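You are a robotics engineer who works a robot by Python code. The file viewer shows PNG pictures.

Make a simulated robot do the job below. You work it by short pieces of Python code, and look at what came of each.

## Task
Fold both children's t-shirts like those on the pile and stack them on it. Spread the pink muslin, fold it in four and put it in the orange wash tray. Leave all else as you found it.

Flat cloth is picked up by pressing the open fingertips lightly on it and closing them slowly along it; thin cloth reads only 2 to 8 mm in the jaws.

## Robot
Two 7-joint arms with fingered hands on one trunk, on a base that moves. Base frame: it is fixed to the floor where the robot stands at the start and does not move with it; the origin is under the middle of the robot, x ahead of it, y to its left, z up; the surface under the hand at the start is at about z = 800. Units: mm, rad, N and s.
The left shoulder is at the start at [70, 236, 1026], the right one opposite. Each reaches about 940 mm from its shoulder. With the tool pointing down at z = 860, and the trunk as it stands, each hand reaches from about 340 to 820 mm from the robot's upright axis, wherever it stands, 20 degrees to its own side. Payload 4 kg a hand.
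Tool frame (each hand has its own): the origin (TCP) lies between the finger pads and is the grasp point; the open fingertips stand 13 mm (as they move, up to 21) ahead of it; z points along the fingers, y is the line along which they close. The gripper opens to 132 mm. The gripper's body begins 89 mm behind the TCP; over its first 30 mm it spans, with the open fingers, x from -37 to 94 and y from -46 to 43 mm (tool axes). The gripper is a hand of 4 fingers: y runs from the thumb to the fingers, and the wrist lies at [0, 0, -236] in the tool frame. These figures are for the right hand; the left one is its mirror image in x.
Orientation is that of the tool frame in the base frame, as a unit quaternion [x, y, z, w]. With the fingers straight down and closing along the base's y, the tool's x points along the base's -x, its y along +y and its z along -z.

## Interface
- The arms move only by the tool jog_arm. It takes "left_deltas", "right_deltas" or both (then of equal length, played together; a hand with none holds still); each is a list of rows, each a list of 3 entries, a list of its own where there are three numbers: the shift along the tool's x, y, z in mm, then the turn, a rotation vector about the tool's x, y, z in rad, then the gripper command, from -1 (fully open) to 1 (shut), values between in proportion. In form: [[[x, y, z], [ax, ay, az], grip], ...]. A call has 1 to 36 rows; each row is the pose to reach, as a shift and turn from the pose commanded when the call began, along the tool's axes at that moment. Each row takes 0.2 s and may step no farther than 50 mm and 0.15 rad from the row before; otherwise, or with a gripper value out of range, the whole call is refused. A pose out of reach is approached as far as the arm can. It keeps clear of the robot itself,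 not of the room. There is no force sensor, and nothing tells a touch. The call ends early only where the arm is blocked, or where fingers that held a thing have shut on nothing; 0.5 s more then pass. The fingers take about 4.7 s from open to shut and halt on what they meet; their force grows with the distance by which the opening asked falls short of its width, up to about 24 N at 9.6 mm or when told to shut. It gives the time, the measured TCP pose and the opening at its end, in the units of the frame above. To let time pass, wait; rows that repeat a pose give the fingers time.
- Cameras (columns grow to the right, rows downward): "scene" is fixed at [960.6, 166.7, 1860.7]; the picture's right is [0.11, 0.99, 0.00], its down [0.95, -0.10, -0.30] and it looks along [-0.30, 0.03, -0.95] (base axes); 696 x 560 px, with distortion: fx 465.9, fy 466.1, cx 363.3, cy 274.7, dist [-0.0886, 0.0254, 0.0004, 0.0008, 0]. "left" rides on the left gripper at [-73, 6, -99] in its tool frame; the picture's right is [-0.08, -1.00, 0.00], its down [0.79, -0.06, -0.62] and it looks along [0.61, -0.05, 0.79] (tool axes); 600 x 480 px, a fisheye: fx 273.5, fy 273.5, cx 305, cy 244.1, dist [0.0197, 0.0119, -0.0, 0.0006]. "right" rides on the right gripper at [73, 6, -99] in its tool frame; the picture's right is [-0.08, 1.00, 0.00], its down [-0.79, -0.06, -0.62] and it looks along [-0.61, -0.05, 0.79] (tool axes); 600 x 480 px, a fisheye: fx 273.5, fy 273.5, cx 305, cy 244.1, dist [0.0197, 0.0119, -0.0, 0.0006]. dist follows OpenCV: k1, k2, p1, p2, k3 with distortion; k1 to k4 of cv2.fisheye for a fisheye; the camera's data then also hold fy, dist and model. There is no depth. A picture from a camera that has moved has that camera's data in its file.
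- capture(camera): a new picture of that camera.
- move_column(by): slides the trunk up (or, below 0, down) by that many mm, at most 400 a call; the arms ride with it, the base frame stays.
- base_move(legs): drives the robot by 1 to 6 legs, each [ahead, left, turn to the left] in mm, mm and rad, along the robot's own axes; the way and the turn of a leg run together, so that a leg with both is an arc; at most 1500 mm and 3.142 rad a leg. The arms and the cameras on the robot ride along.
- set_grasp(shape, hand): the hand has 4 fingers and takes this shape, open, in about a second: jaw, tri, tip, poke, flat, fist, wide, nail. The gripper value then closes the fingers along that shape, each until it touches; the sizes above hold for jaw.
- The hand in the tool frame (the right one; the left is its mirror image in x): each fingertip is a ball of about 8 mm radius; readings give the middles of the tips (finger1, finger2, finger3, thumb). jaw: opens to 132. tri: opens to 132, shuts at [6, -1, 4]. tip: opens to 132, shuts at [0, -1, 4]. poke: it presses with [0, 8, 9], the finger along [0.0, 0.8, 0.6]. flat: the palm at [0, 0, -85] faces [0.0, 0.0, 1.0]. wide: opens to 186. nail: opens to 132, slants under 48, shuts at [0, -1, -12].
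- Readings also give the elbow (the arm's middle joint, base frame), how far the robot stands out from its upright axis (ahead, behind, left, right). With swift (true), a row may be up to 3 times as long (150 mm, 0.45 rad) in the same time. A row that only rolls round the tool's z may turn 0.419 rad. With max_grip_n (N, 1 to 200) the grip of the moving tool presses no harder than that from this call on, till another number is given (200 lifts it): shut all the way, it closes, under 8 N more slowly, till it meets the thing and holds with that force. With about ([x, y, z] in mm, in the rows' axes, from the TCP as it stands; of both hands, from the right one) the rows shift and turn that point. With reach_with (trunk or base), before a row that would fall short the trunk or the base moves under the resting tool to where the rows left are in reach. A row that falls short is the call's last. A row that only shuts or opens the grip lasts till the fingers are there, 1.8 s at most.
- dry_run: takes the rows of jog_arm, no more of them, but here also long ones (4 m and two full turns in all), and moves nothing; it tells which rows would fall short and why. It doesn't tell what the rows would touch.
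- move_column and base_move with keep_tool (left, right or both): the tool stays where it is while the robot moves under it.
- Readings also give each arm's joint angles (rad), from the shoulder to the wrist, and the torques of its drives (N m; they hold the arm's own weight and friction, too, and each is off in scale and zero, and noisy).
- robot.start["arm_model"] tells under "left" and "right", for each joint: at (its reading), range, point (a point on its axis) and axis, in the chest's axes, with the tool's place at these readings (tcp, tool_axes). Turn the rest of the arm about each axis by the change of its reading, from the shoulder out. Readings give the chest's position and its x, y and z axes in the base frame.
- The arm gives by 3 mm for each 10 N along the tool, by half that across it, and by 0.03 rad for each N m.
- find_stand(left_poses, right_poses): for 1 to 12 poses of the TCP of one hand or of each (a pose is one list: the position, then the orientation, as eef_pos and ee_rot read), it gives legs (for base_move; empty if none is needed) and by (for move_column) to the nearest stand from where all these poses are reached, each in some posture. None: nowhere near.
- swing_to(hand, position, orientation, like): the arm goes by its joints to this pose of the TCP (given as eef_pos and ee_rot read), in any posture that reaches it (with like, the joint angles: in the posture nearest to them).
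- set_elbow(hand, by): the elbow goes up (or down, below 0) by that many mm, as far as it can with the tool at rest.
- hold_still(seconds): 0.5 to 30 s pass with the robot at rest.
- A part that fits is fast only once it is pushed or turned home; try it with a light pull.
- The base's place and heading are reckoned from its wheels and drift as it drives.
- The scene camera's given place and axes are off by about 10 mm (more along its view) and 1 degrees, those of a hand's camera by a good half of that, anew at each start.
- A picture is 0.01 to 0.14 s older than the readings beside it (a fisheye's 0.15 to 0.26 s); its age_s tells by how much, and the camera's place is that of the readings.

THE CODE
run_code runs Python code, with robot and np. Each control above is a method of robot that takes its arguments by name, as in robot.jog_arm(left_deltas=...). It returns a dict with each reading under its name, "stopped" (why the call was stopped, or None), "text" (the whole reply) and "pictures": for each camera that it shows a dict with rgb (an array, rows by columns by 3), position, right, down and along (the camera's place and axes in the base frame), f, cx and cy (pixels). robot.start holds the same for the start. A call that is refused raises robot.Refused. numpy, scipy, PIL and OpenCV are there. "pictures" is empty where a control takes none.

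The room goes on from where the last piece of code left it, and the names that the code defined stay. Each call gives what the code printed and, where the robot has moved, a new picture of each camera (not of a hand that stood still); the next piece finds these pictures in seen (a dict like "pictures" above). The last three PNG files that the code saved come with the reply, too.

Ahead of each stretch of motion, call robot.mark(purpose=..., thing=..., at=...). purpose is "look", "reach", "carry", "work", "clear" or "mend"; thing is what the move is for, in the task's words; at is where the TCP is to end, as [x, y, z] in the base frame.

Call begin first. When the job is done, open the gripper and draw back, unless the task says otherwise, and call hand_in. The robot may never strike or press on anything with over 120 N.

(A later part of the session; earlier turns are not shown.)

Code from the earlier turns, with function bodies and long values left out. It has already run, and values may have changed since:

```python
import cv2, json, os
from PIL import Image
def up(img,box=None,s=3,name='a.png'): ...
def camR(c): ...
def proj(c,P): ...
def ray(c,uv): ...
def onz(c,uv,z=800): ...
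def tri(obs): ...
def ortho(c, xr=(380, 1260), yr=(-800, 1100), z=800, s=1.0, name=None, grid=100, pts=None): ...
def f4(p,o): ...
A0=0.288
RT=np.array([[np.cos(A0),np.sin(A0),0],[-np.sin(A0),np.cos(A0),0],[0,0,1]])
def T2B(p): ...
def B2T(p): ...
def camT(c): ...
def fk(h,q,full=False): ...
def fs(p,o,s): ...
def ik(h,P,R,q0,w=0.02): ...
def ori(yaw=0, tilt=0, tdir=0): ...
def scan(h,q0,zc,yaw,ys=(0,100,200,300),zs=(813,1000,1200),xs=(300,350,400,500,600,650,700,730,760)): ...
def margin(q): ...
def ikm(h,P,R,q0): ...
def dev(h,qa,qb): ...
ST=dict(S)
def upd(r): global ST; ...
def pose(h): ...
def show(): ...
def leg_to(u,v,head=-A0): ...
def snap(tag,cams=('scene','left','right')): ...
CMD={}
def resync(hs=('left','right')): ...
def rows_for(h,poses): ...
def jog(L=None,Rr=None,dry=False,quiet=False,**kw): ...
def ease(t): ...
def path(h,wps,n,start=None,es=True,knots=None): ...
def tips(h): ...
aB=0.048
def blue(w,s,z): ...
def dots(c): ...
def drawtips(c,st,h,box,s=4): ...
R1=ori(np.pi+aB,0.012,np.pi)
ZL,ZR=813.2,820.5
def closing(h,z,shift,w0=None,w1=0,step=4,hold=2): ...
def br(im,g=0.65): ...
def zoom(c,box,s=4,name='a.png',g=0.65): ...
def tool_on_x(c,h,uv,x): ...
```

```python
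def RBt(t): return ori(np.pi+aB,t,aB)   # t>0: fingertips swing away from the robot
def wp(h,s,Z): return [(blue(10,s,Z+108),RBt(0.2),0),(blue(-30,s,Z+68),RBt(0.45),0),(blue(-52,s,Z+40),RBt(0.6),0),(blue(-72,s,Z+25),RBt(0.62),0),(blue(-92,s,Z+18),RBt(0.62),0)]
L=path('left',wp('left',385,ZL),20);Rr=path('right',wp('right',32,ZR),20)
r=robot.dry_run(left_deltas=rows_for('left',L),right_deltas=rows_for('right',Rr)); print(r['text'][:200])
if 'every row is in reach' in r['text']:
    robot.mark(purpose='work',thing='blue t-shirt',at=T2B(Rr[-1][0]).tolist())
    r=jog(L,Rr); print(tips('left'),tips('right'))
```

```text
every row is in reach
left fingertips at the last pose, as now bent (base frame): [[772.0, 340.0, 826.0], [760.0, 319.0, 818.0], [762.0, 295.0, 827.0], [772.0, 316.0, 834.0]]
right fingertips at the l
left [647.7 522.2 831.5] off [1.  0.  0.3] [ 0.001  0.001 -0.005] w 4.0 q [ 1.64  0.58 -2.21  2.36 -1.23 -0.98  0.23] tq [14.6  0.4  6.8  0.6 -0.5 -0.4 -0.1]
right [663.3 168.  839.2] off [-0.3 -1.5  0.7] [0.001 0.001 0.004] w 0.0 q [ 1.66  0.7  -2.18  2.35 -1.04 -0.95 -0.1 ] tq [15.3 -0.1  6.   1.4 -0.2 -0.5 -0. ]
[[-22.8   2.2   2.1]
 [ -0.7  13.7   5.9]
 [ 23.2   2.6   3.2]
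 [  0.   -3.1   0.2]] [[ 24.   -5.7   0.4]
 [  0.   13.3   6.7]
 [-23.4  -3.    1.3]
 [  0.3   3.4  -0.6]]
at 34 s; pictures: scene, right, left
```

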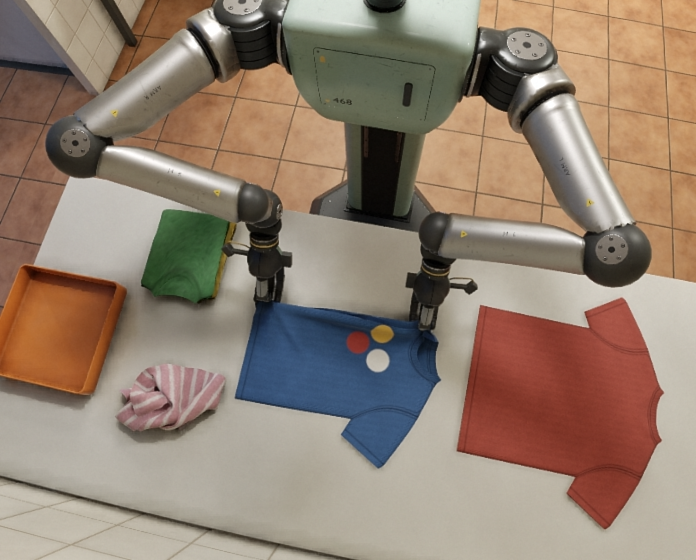

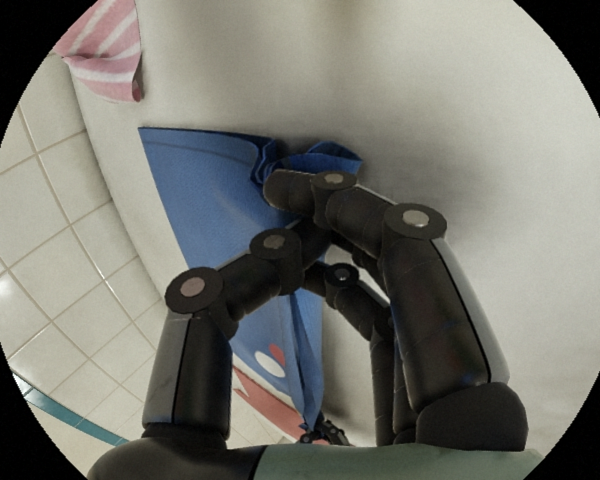

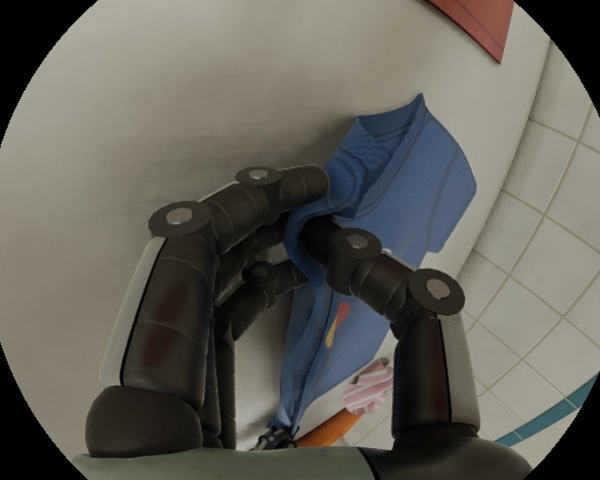

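```python
zoom(seen['right'],(220,110,400,260),6,'a.png',0.55); zoom(seen['left'],(250,80,490,440),3,'b.png')
ortho(camT(seen['scene']),xr=(500,1050),yr=(50,700),s=2,name='c.png',z=803)
```

```text
at 34 s; pictures: a.png, b.png, c.png
```

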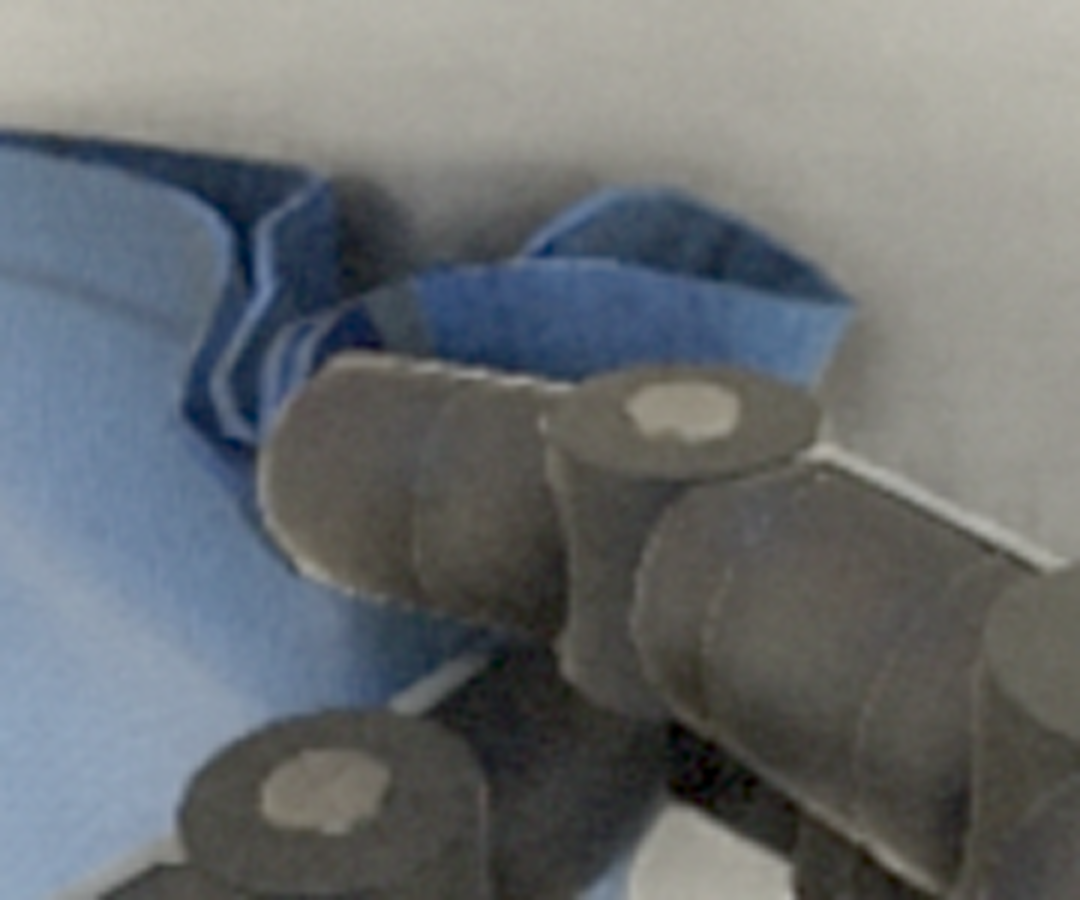

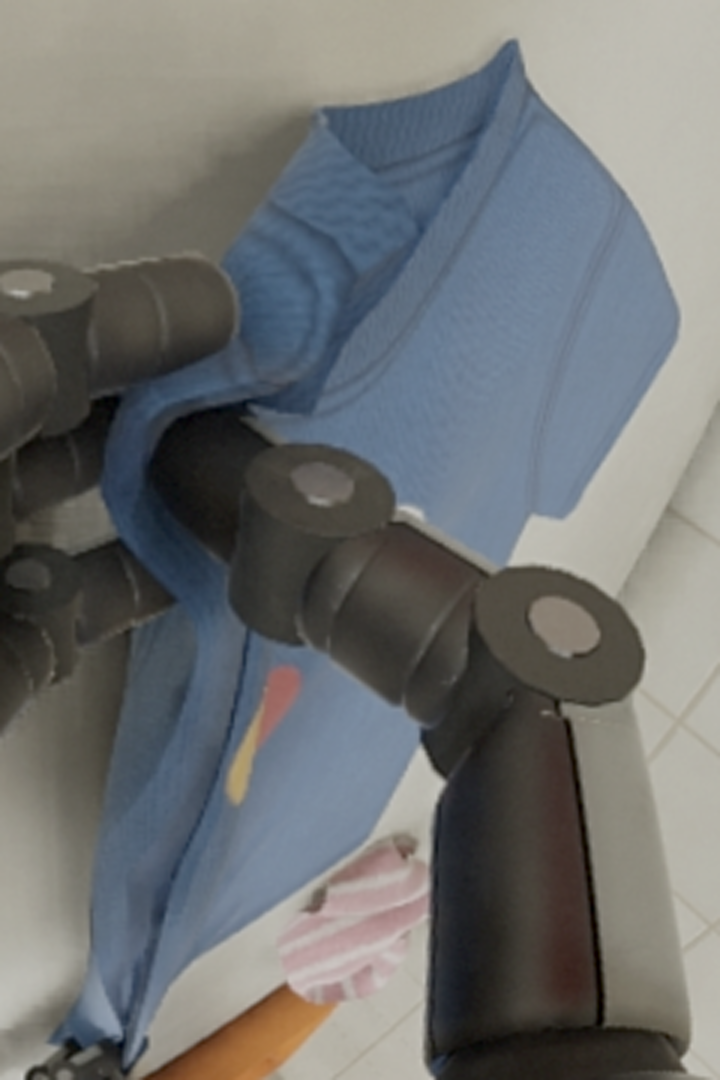

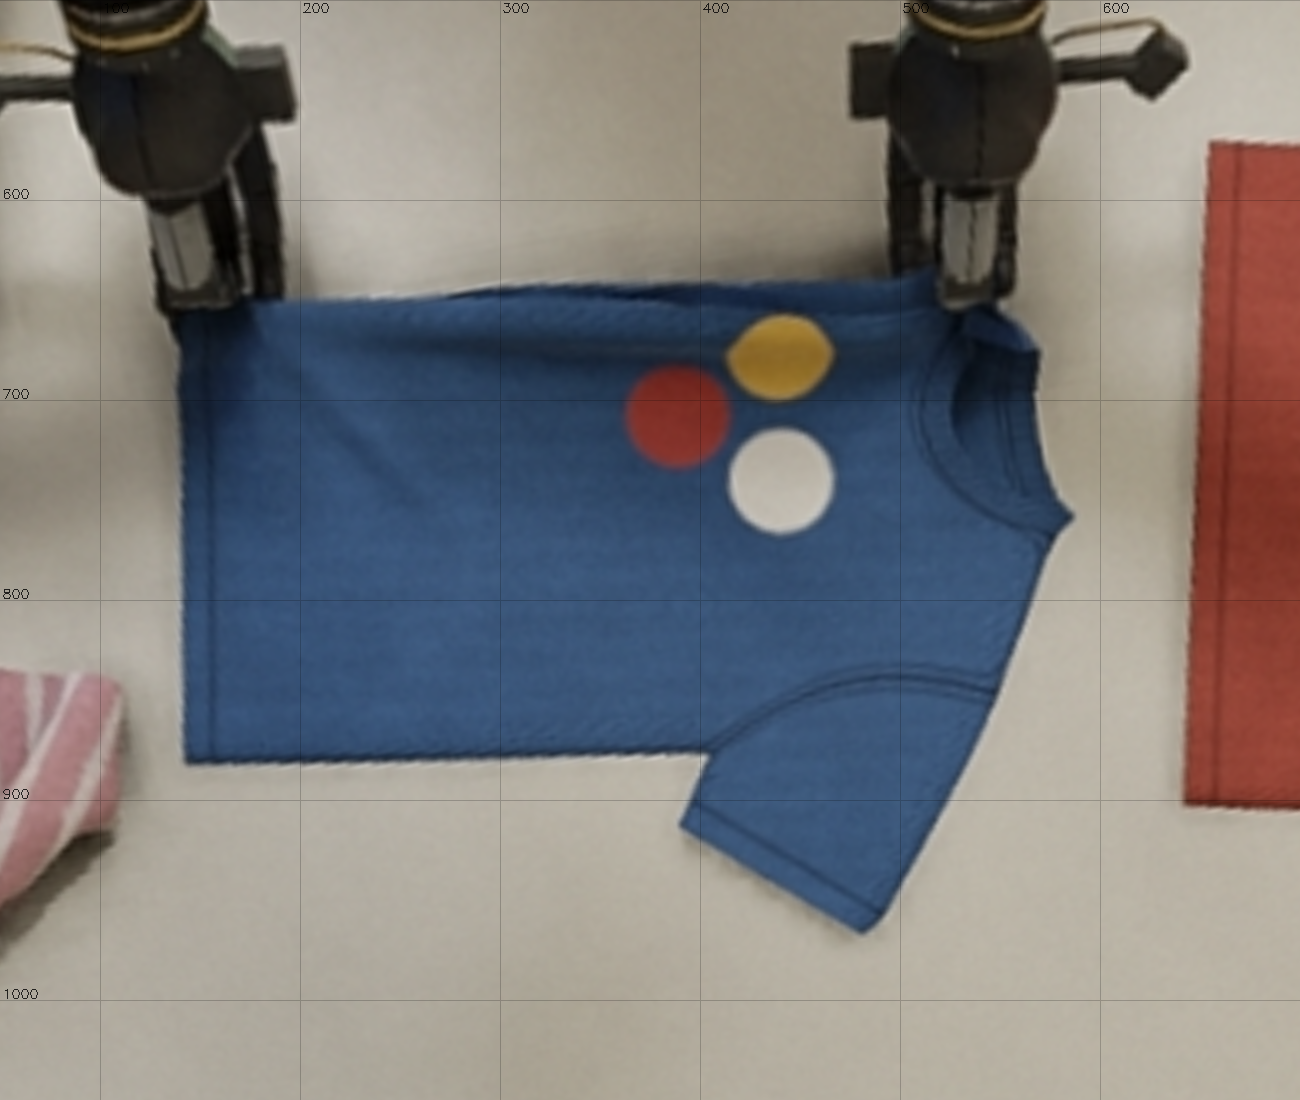

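```python
def wp(s,Z): return [(blue(-94,s,Z+27),RBt(0.62),38),(blue(-122,s,Z+32),RBt(0.45),48),(blue(-135,s,Z+75),RBt(0.15),48)]
L=path('left',wp(385,ZL),17,knots=[0,.48,.75,1],es=False);Rr=path('right',wp(32,ZR),17,knots=[0,.48,.75,1],es=False)
r=robot.dry_run(left_deltas=rows_for('left',L),right_deltas=rows_for('right',Rr)); print(r['text'][:200])
if 'every row is in reach' in r['text']:
    robot.mark(purpose='clear',thing='blue t-shirt',at=T2B(Rr[-1][0]).tolist())
    r=jog(L,Rr); d=snap('b1')
    ortho(camT(d['scene']),xr=(500,1050),yr=(50,700),s=2,name='c.png',z=803)
```

```text
every row is in reach
left fingertips at the last pose, as now bent (base frame): [[731.0, 350.0, 886.0], [714.0, 330.0, 880.0], [719.0, 305.0, 885.0], [731.0, 326.0, 889.0]]
right fingertips at the l
left [603.5 519.8 888.2] off [-0.2 -0.3  0. ] [-0.002  0.006  0.003] w 46.5 q [ 1.84  0.71 -2.    2.35 -1.26 -0.18  0.07] tq [15.1 -2.2  8.9 -0.9 -0.2  0.1 -0. ]
right [619.9 166.5 896.8] off [-0.7 -0.9  1.3] [0.    0.002 0.003] w 47.2 q [ 1.88  0.72 -2.02  2.32 -1.23 -0.14 -0.07] tq [16.  -2.3  7.2 -0.1 -0.1  0.   0. ]
at 38 s; pictures: scene, right, left, c.png
```

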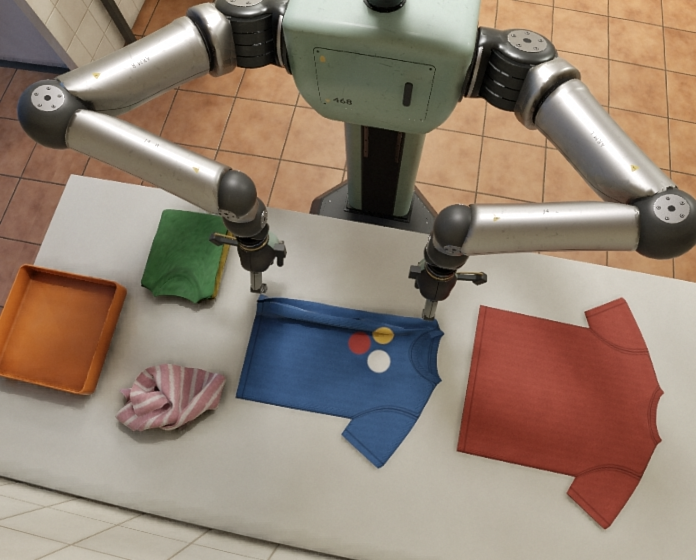

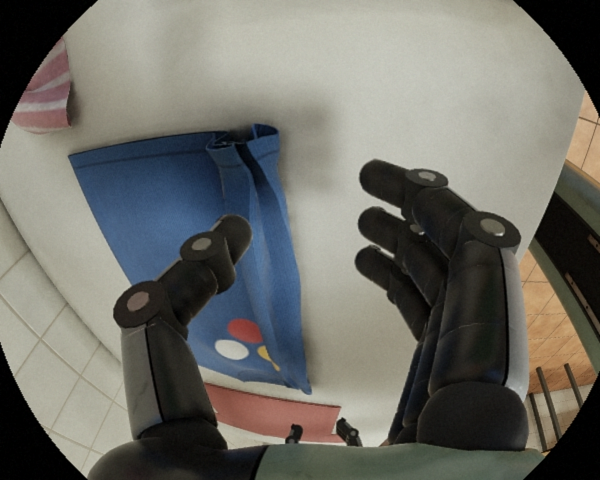

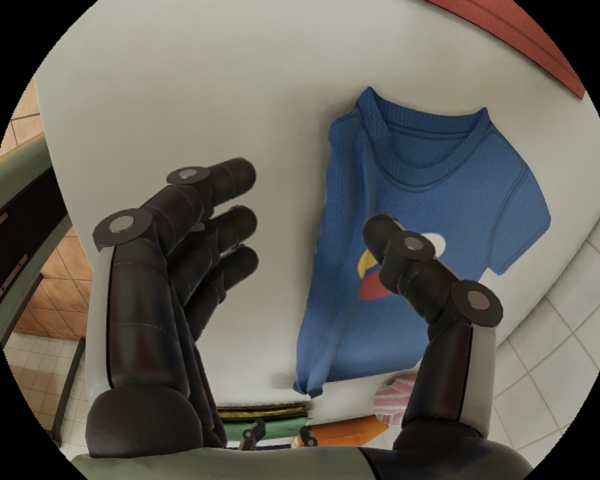

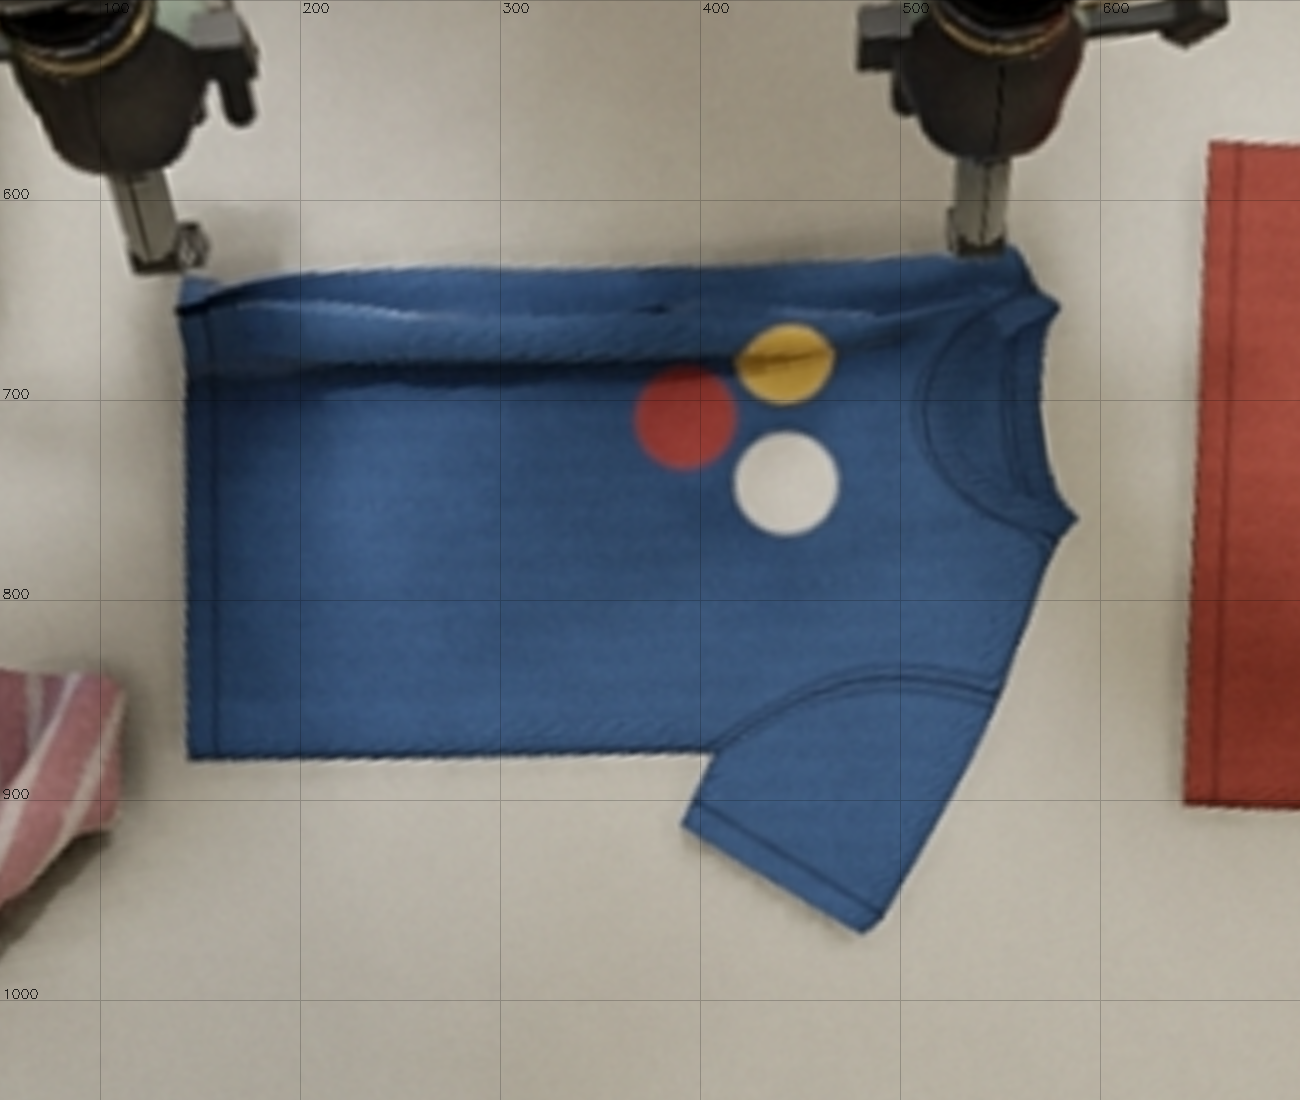

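```python
zoom(d['right'],(170,100,330,220),7,'a.png',0.55); zoom(d['left'],(270,70,560,430),3,'b.png')
```

```text
at 38 s; pictures: a.png, b.png
```

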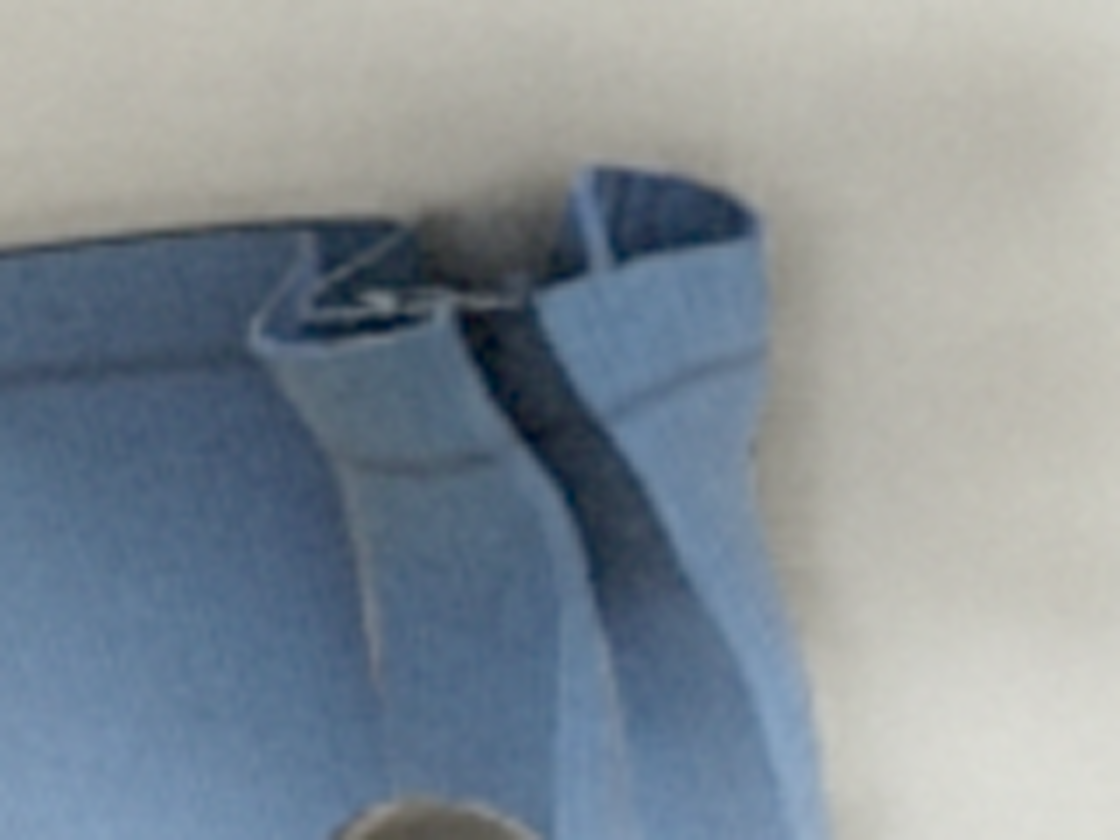

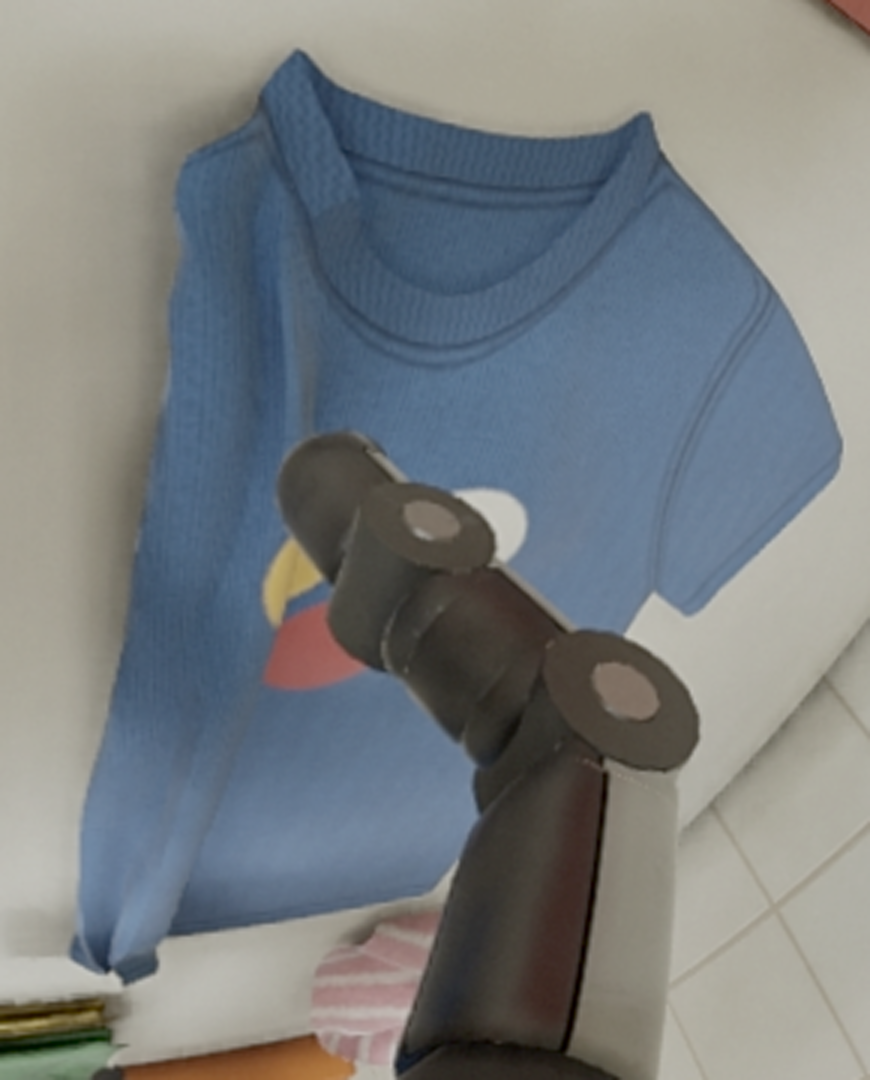

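```python
CORR={'left':(3,-6),'right':(-2,-3)}   # where the tips are seen, less where they are predicted (px)
def hc(c,h):
    e=camT(c); du,dv=CORR[h]; k=125/273.5
    e['position']=e['position']-e['right']*du*k-e['down']*dv*k; return e
print(onz(hc(d['right'],'right'),[(69,156)],806), onz(hc(d['left'],'left'),[(551,218),(498,275),(486,107)],800))
print(onz(camT(d['scene']),[(236.5,398),(382,467),(341.5,433.5)],803))
def reach(h,poses,base=None,zc=None,q0=None):
    x,y,th=ST['robot x, y, heading']; b=B2T([x,y,0])[:2] if base is None else np.array(base); zc=zc or ST['chest position'][2]
    q=np.array(ST[h+'_joint angles']) if q0 is None else q0; out=[]
    for P,R in [p[:2] for p in poses]:
        q,e=ikm(h,np.array(P)-np.r_[b,zc],R,q); out.append((round(float(e),1),round(float(margin(q)),2)))
    print(h,out)
yL=np.radians(195); yR=np.radians(137)
for zc in(1230,1320,1400):
  print(zc)
  reach('left',[([942,483,813],ori(yL)),([800,483,1130],ori(yL)),([730,483,1230],ori(yL)),([800,483,1300],ori(yL))],base=(260,343),zc=zc)
  reach('right',[([865,165,820],ori(yR)),([780,165,1040],ori(yR)),([730,165,1140],ori(yR)),([800,165,1210],ori(yR))],base=(260,343),zc=zc)
```

```text
[[892.26905276 147.95436346 806.        ]] [[961.2831979  492.84783858 800.        ]
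 [915.42172688 390.30257162 800.        ]
 [759.95636095 590.58523081 800.        ]]
[[881.01623575 147.25940581 803.        ]
 [963.29774615 489.5682499  803.        ]
 [911.18252193 391.37472647 803.        ]]
1230
left [(0.0, 0.31), (0.0, 0.29), (0.0, 0.23), (4.2, 0.02)]
right [(0.0, 0.33), (0.0, 0.29), (0.0, 0.24), (0.0, 0.15)]
1320
left [(0.1, 0.05), (0.0, 0.31), (0.0, 0.27), (0.0, 0.2)]
right [(0.0, 0.35), (0.0, 0.31), (0.0, 0.28), (0.0, 0.26)]
1400
left [(21.0, 0.02), (0.0, 0.33), (0.0, 0.31), (0.0, 0.29)]
right [(0.0, 0.37), (0.0, 0.33), (0.0, 0.3), (0.0, 0.29)]
at 38 s; pictures: none, as the robot has not moved
```

```python
def base_go(u,v,head=-A0,**kw):
    off={h:(CMD[h][0]-B2T(pose(h)[0]),CMD[h][1]@(RT.T@pose(h)[1]).T) for h in CMD}
    r=upd(robot.base_move(legs=[leg_to(u,v,head)],**kw))
    for h in CMD: CMD[h]=(B2T(pose(h)[0])+off[h][0],off[h][1]@RT.T@pose(h)[1])
    x,y,th=ST['robot x, y, heading']; print('base',B2T([x,y,0]).round(1),round(th+A0,3)); return r
def col_go(by,**kw):
    off={h:(CMD[h][0]-B2T(pose(h)[0]),CMD[h][1]@(RT.T@pose(h)[1]).T) for h in CMD}
    r=upd(robot.move_column(by=by,**kw))
    for h in CMD: CMD[h]=(B2T(pose(h)[0])+off[h][0],off[h][1]@RT.T@pose(h)[1])
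    print('chest',ST['chest position']); return r
def go(L=None,Rr=None,purpose=None,thing=None,**kw):
    a={}
    if L is not None: a['left_deltas']=rows_for('left',L)
    if Rr is not None: a['right_deltas']=rows_for('right',Rr)
    r=robot.dry_run(**a)
    if 'every row is in reach' not in r['text']: print(r['text']); raise RuntimeError('not in reach')
    if purpose: robot.mark(purpose=purpose,thing=thing,at=T2B((Rr or L)[-1][0]).round(0).tolist())
    return jog(L,Rr,**kw)
def flat(yaw): return ori(yaw,0.014,yaw)   # thumb level with the fingers
robot.mark(purpose='reach',thing='blue t-shirt',at=T2B([859,174,820]).tolist())
base_go(258,343)
yL=np.radians(195); yR=np.radians(136)
L=path('left',[([860,490,ZL+70],ori(yL),40),([925,483,ZL+18],flat(yL),38)],12)
Rr=path('right',[([800,172,ZR+70],ori(yR+0.15),40),([859,174,ZR+18],flat(yR),38)],12)
r=go(L,Rr); d=snap('b2')
def look(h,dd,z,half=110,s=4,name=None):
    P,R=pose(h); P=B2T(P); R=RT.T@R; T=tips(h)@R.T+P
    ortho({**hc(dd[h],h),'rgb':br(dd[h]['rgb'])},xr=(P[0]-half,P[0]+half),yr=(P[1]-half,P[1]+half),z=z,s=s,name=name,grid=20,pts=T)
look('left',d,ZL-13,name='a.png'); look('right',d,ZR-13,name='b.png')
```

```text
base [252.1 343.6   0. ] 0.003
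left [925.2 482.7 829.3] off [ 0.2 -0.3 -1.9] [-0.001  0.007  0.001] w 37.3 q [ 1.62  0.13 -2.12  0.84 -1.19  0.4  -0.54] tq [23.2  0.   6.6 -4.4  0.   0.1 -0.1]
right [857.9 173.3 839.7] off [-1.1 -0.7  1.2] [-0.003  0.001  0.009] w 38.0 q [ 1.67  0.41 -2.    1.35 -1.2   0.19  0.14] tq [23.1 -0.2  7.9 -1.3 -0.   0.1  0. ]
at 43 s; pictures: scene, right, left, a.png, b.png
```

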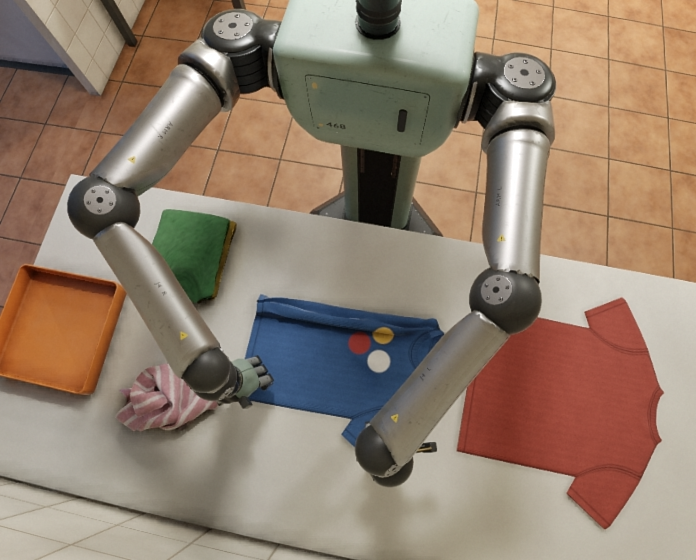

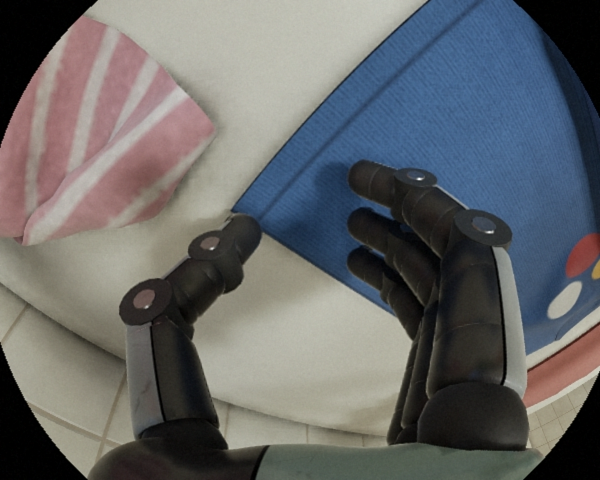

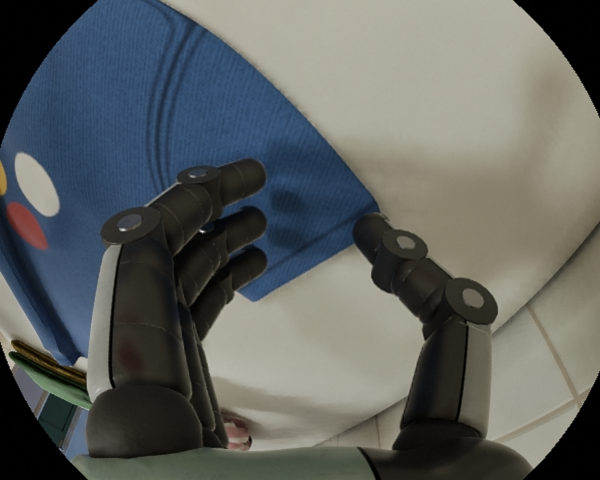

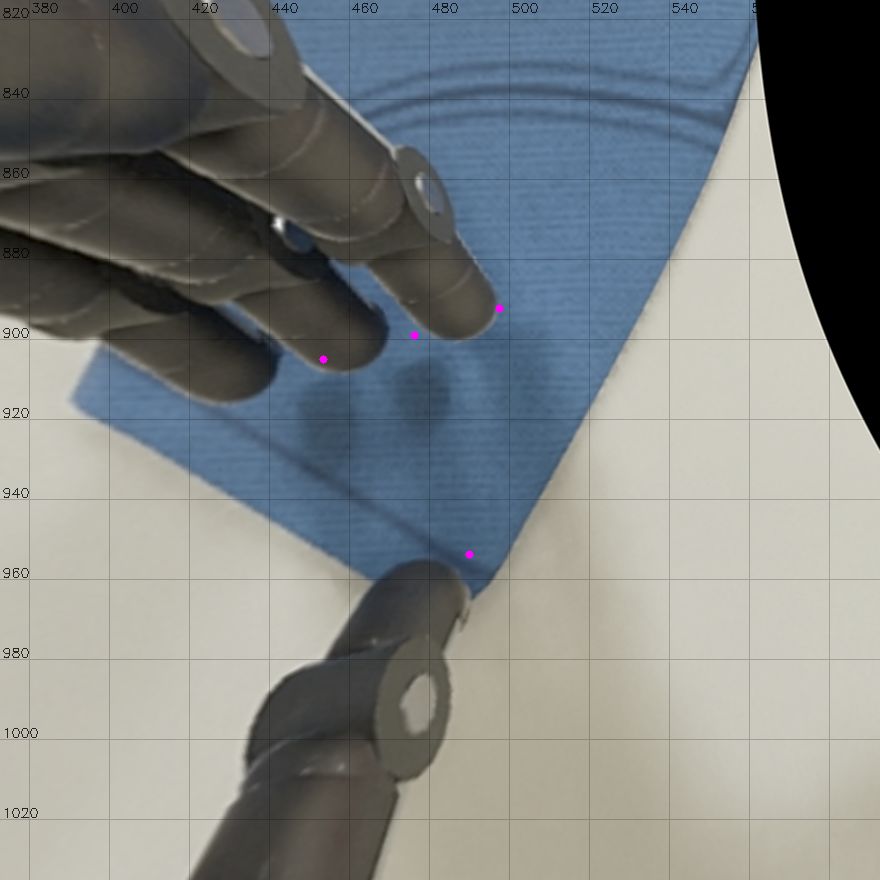

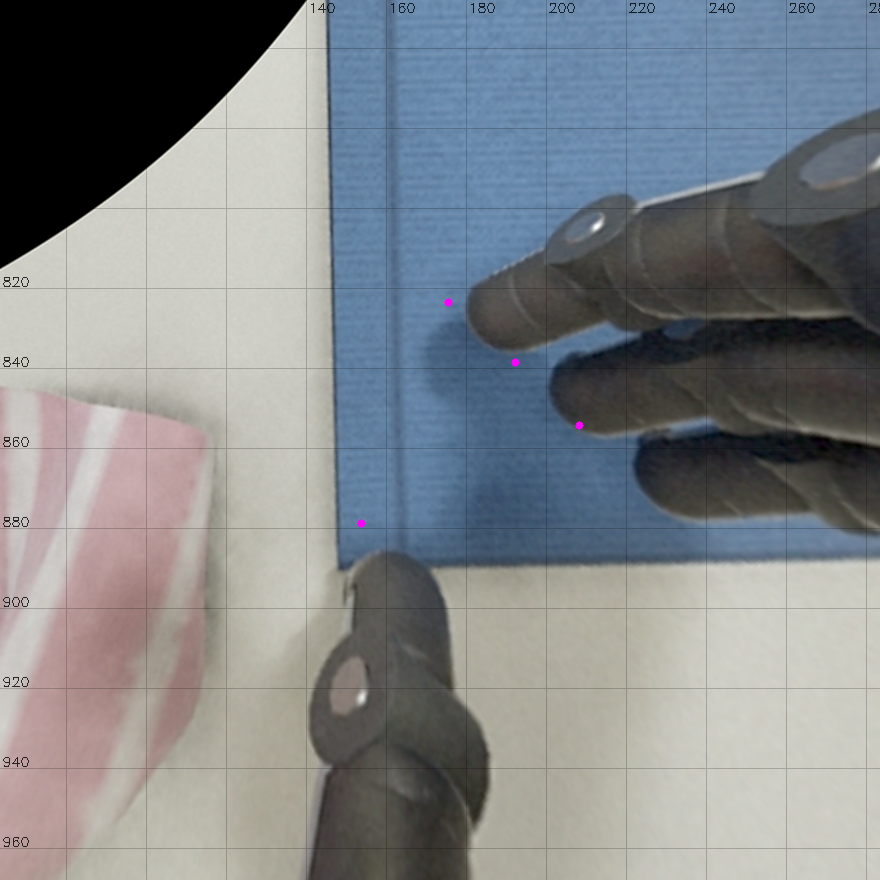

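```python
r=go(path('left',[([926,482,ZL-0.5],flat(yL),38)],4),path('right',[([862,174,ZR-3],flat(yR),38)],4)); print(tips('left'),tips('right'))
```

```text
left [925.9 482.2 813.1] off [-0.1  0.2  0.4] [-0.001  0.003  0.001] w 37.3 q [ 1.58  0.1  -2.13  0.79 -1.17  0.4  -0.55] tq [21.6 -0.9  5.4 -3.8 -0.1  0.2 -0.1]
right [860.7 173.9 821. ] off [-1.3 -0.1  3.5] [ 0.003 -0.     0.009] w 38.0 q [ 1.64  0.39 -2.02  1.3  -1.18  0.18  0.12] tq [20.3 -0.8  5.8 -1.5  0.  -0.1 -0. ]
[[-22.9  27.8   5.2]
 [ -0.7  26.7   6.1]
 [ 22.9  27.    5.4]
 [  0.  -27.6   3.7]] [[ 22.1  26.2   5.6]
 [ -0.4  27.1   4.4]
 [-22.8  26.7   5.5]
 [ -0.1 -28.6   3.8]]
at 44 s; pictures: scene, right, left
```

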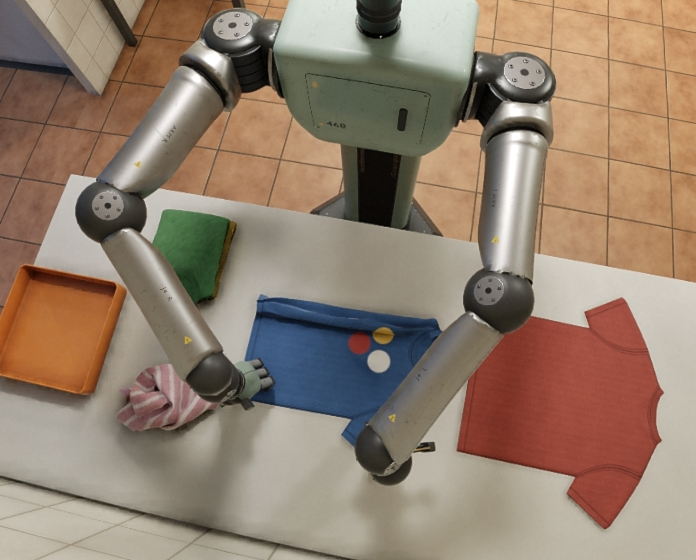

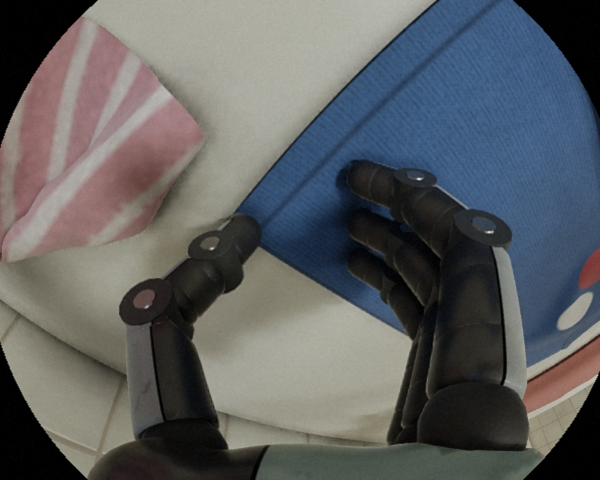

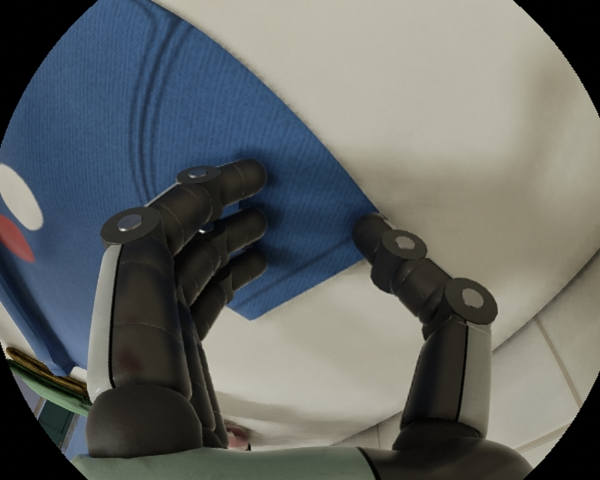

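```python
def dirv(y): return np.array([np.cos(y),np.sin(y)])
r=jog(closing('left',ZL-0.3,dirv(yL)*17,hold=3),closing('right',ZR-2.6,dirv(yR)*17,hold=3),max_grip_n=14); print(tips('left'),tips('right'))
d=snap('b3')
Image.fromarray(np.vstack([cv2.resize(br(d[h]['rgb'][120:330,170:450]),None,fx=3.5,fy=3.5,interpolation=cv2.INTER_CUBIC) for h in('left','right')])).save('a.png')
```

```text
left [909.2 477.9 812.3] off [-0.4  0.3 -0.6] [-0.002  0.006  0.001] w 3.6 q [ 1.6   0.17 -2.08  0.93 -1.17  0.33 -0.48] tq [21.6 -0.8  6.8 -3.8 -0.3  0.2 -0.1]
right [849.3 184.5 820.7] off [-0.5 -1.3  2.8] [-0.002 -0.     0.007] w 4.6 q [ 1.64  0.4  -2.    1.36 -1.18  0.15  0.17] tq [20.  -1.   6.6 -0.6 -0.   0.3 -0. ]
[[-23.3   3.    1.8]
 [  0.   12.3   5.4]
 [ 22.6   3.5   2. ]
 [ -0.2  -5.2   0.7]] [[ 22.6   3.8   1.7]
 [  0.6  10.6   5. ]
 [-22.7   5.1   3.2]
 [  0.4  -6.2   1.5]]
at 48 s; pictures: scene, right, left, a.png
```

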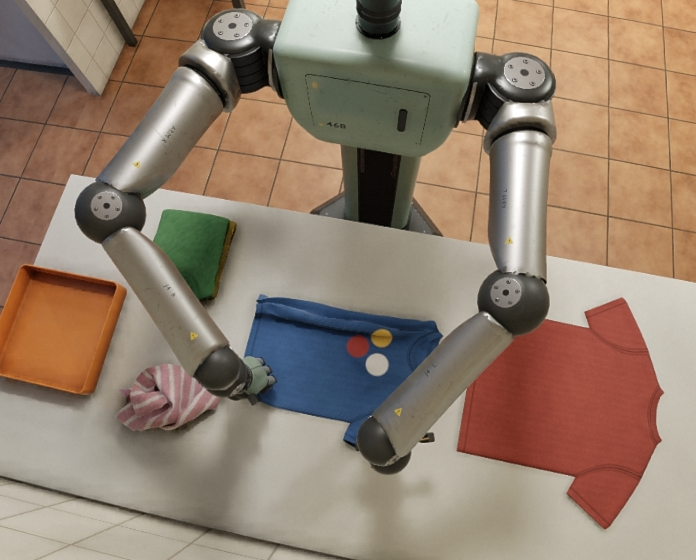

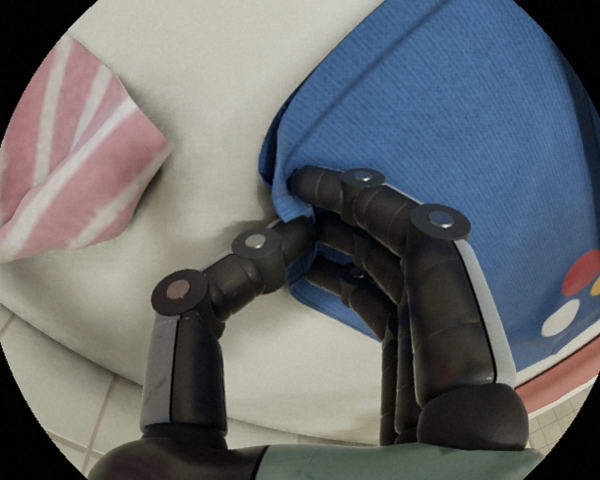

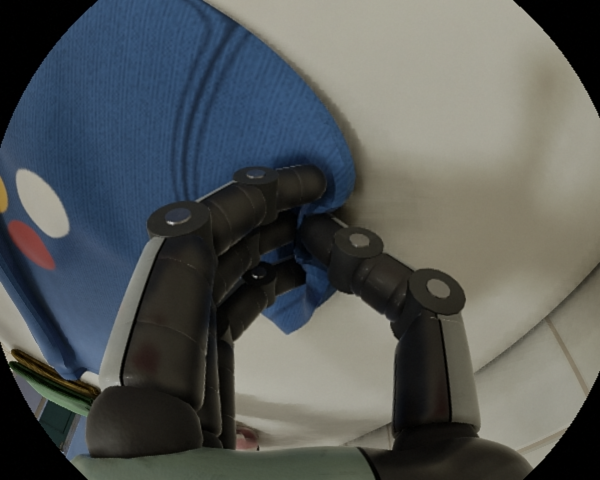

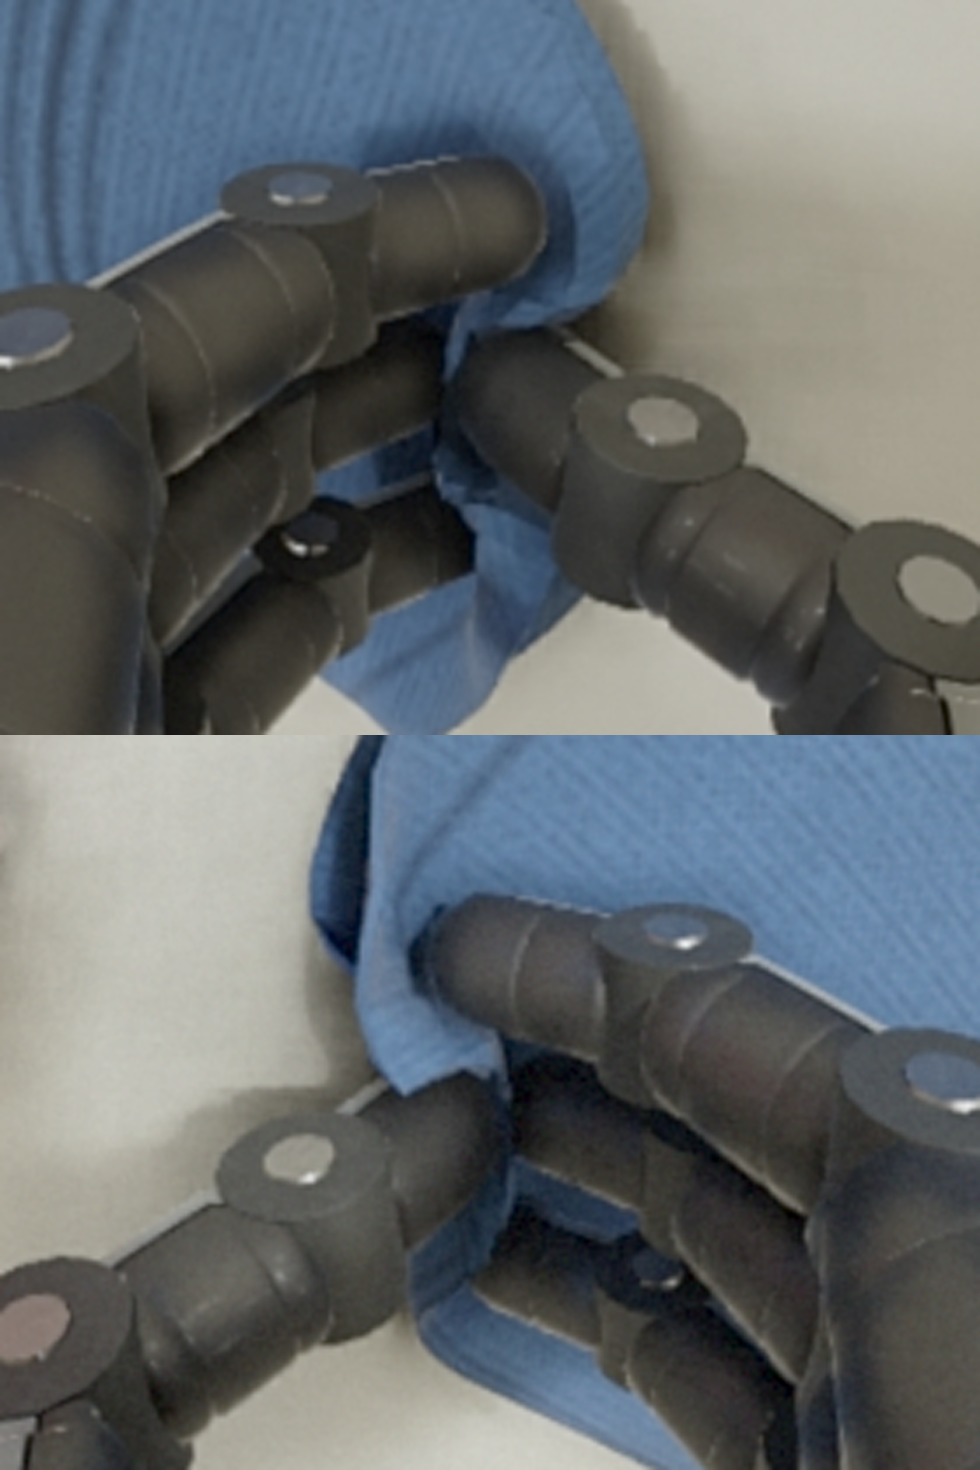

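```python
RL=flat(yL); RR=flat(yR)
L=path('left',[([862,476,ZL+85],RL,0),([775,473,ZL+190],RL,0),([705,471,ZL+290],RL,0),([690,470,ZL+390],RL,0)],22)
Rr=path('right',[([818,184,ZR+55],RR,0),([755,184,ZR+125],RR,0),([700,184,ZR+212],RR,0),([690,184,ZR+310],RR,0)],22)
r=go(L,Rr,'work','blue t-shirt'); d=snap('b4')
zoom(d['scene'],(200,230,480,450),4,'a.png')
```

```text
left [ 690.5  470.4 1203. ] off [ 0.5  0.4 -0.2] [-0.003  0.004  0.001] w 0.0 q [ 2.66  0.44 -2.09  1.9  -1.29  0.93  0.02] tq [13.3 -1.7  6.6 -7.5 -0.2  0.3 -0.1]
right [ 688.8  182.5 1132.1] off [-1.2 -1.5  1.6] [-0.     0.005  0.003] w 1.0 q [ 2.52  0.58 -2.07  2.06 -1.27  0.73  0.59] tq [13.9 -3.2  6.  -5.2 -0.   0.  -0. ]
at 53 s; pictures: scene, right, left, a.png
```

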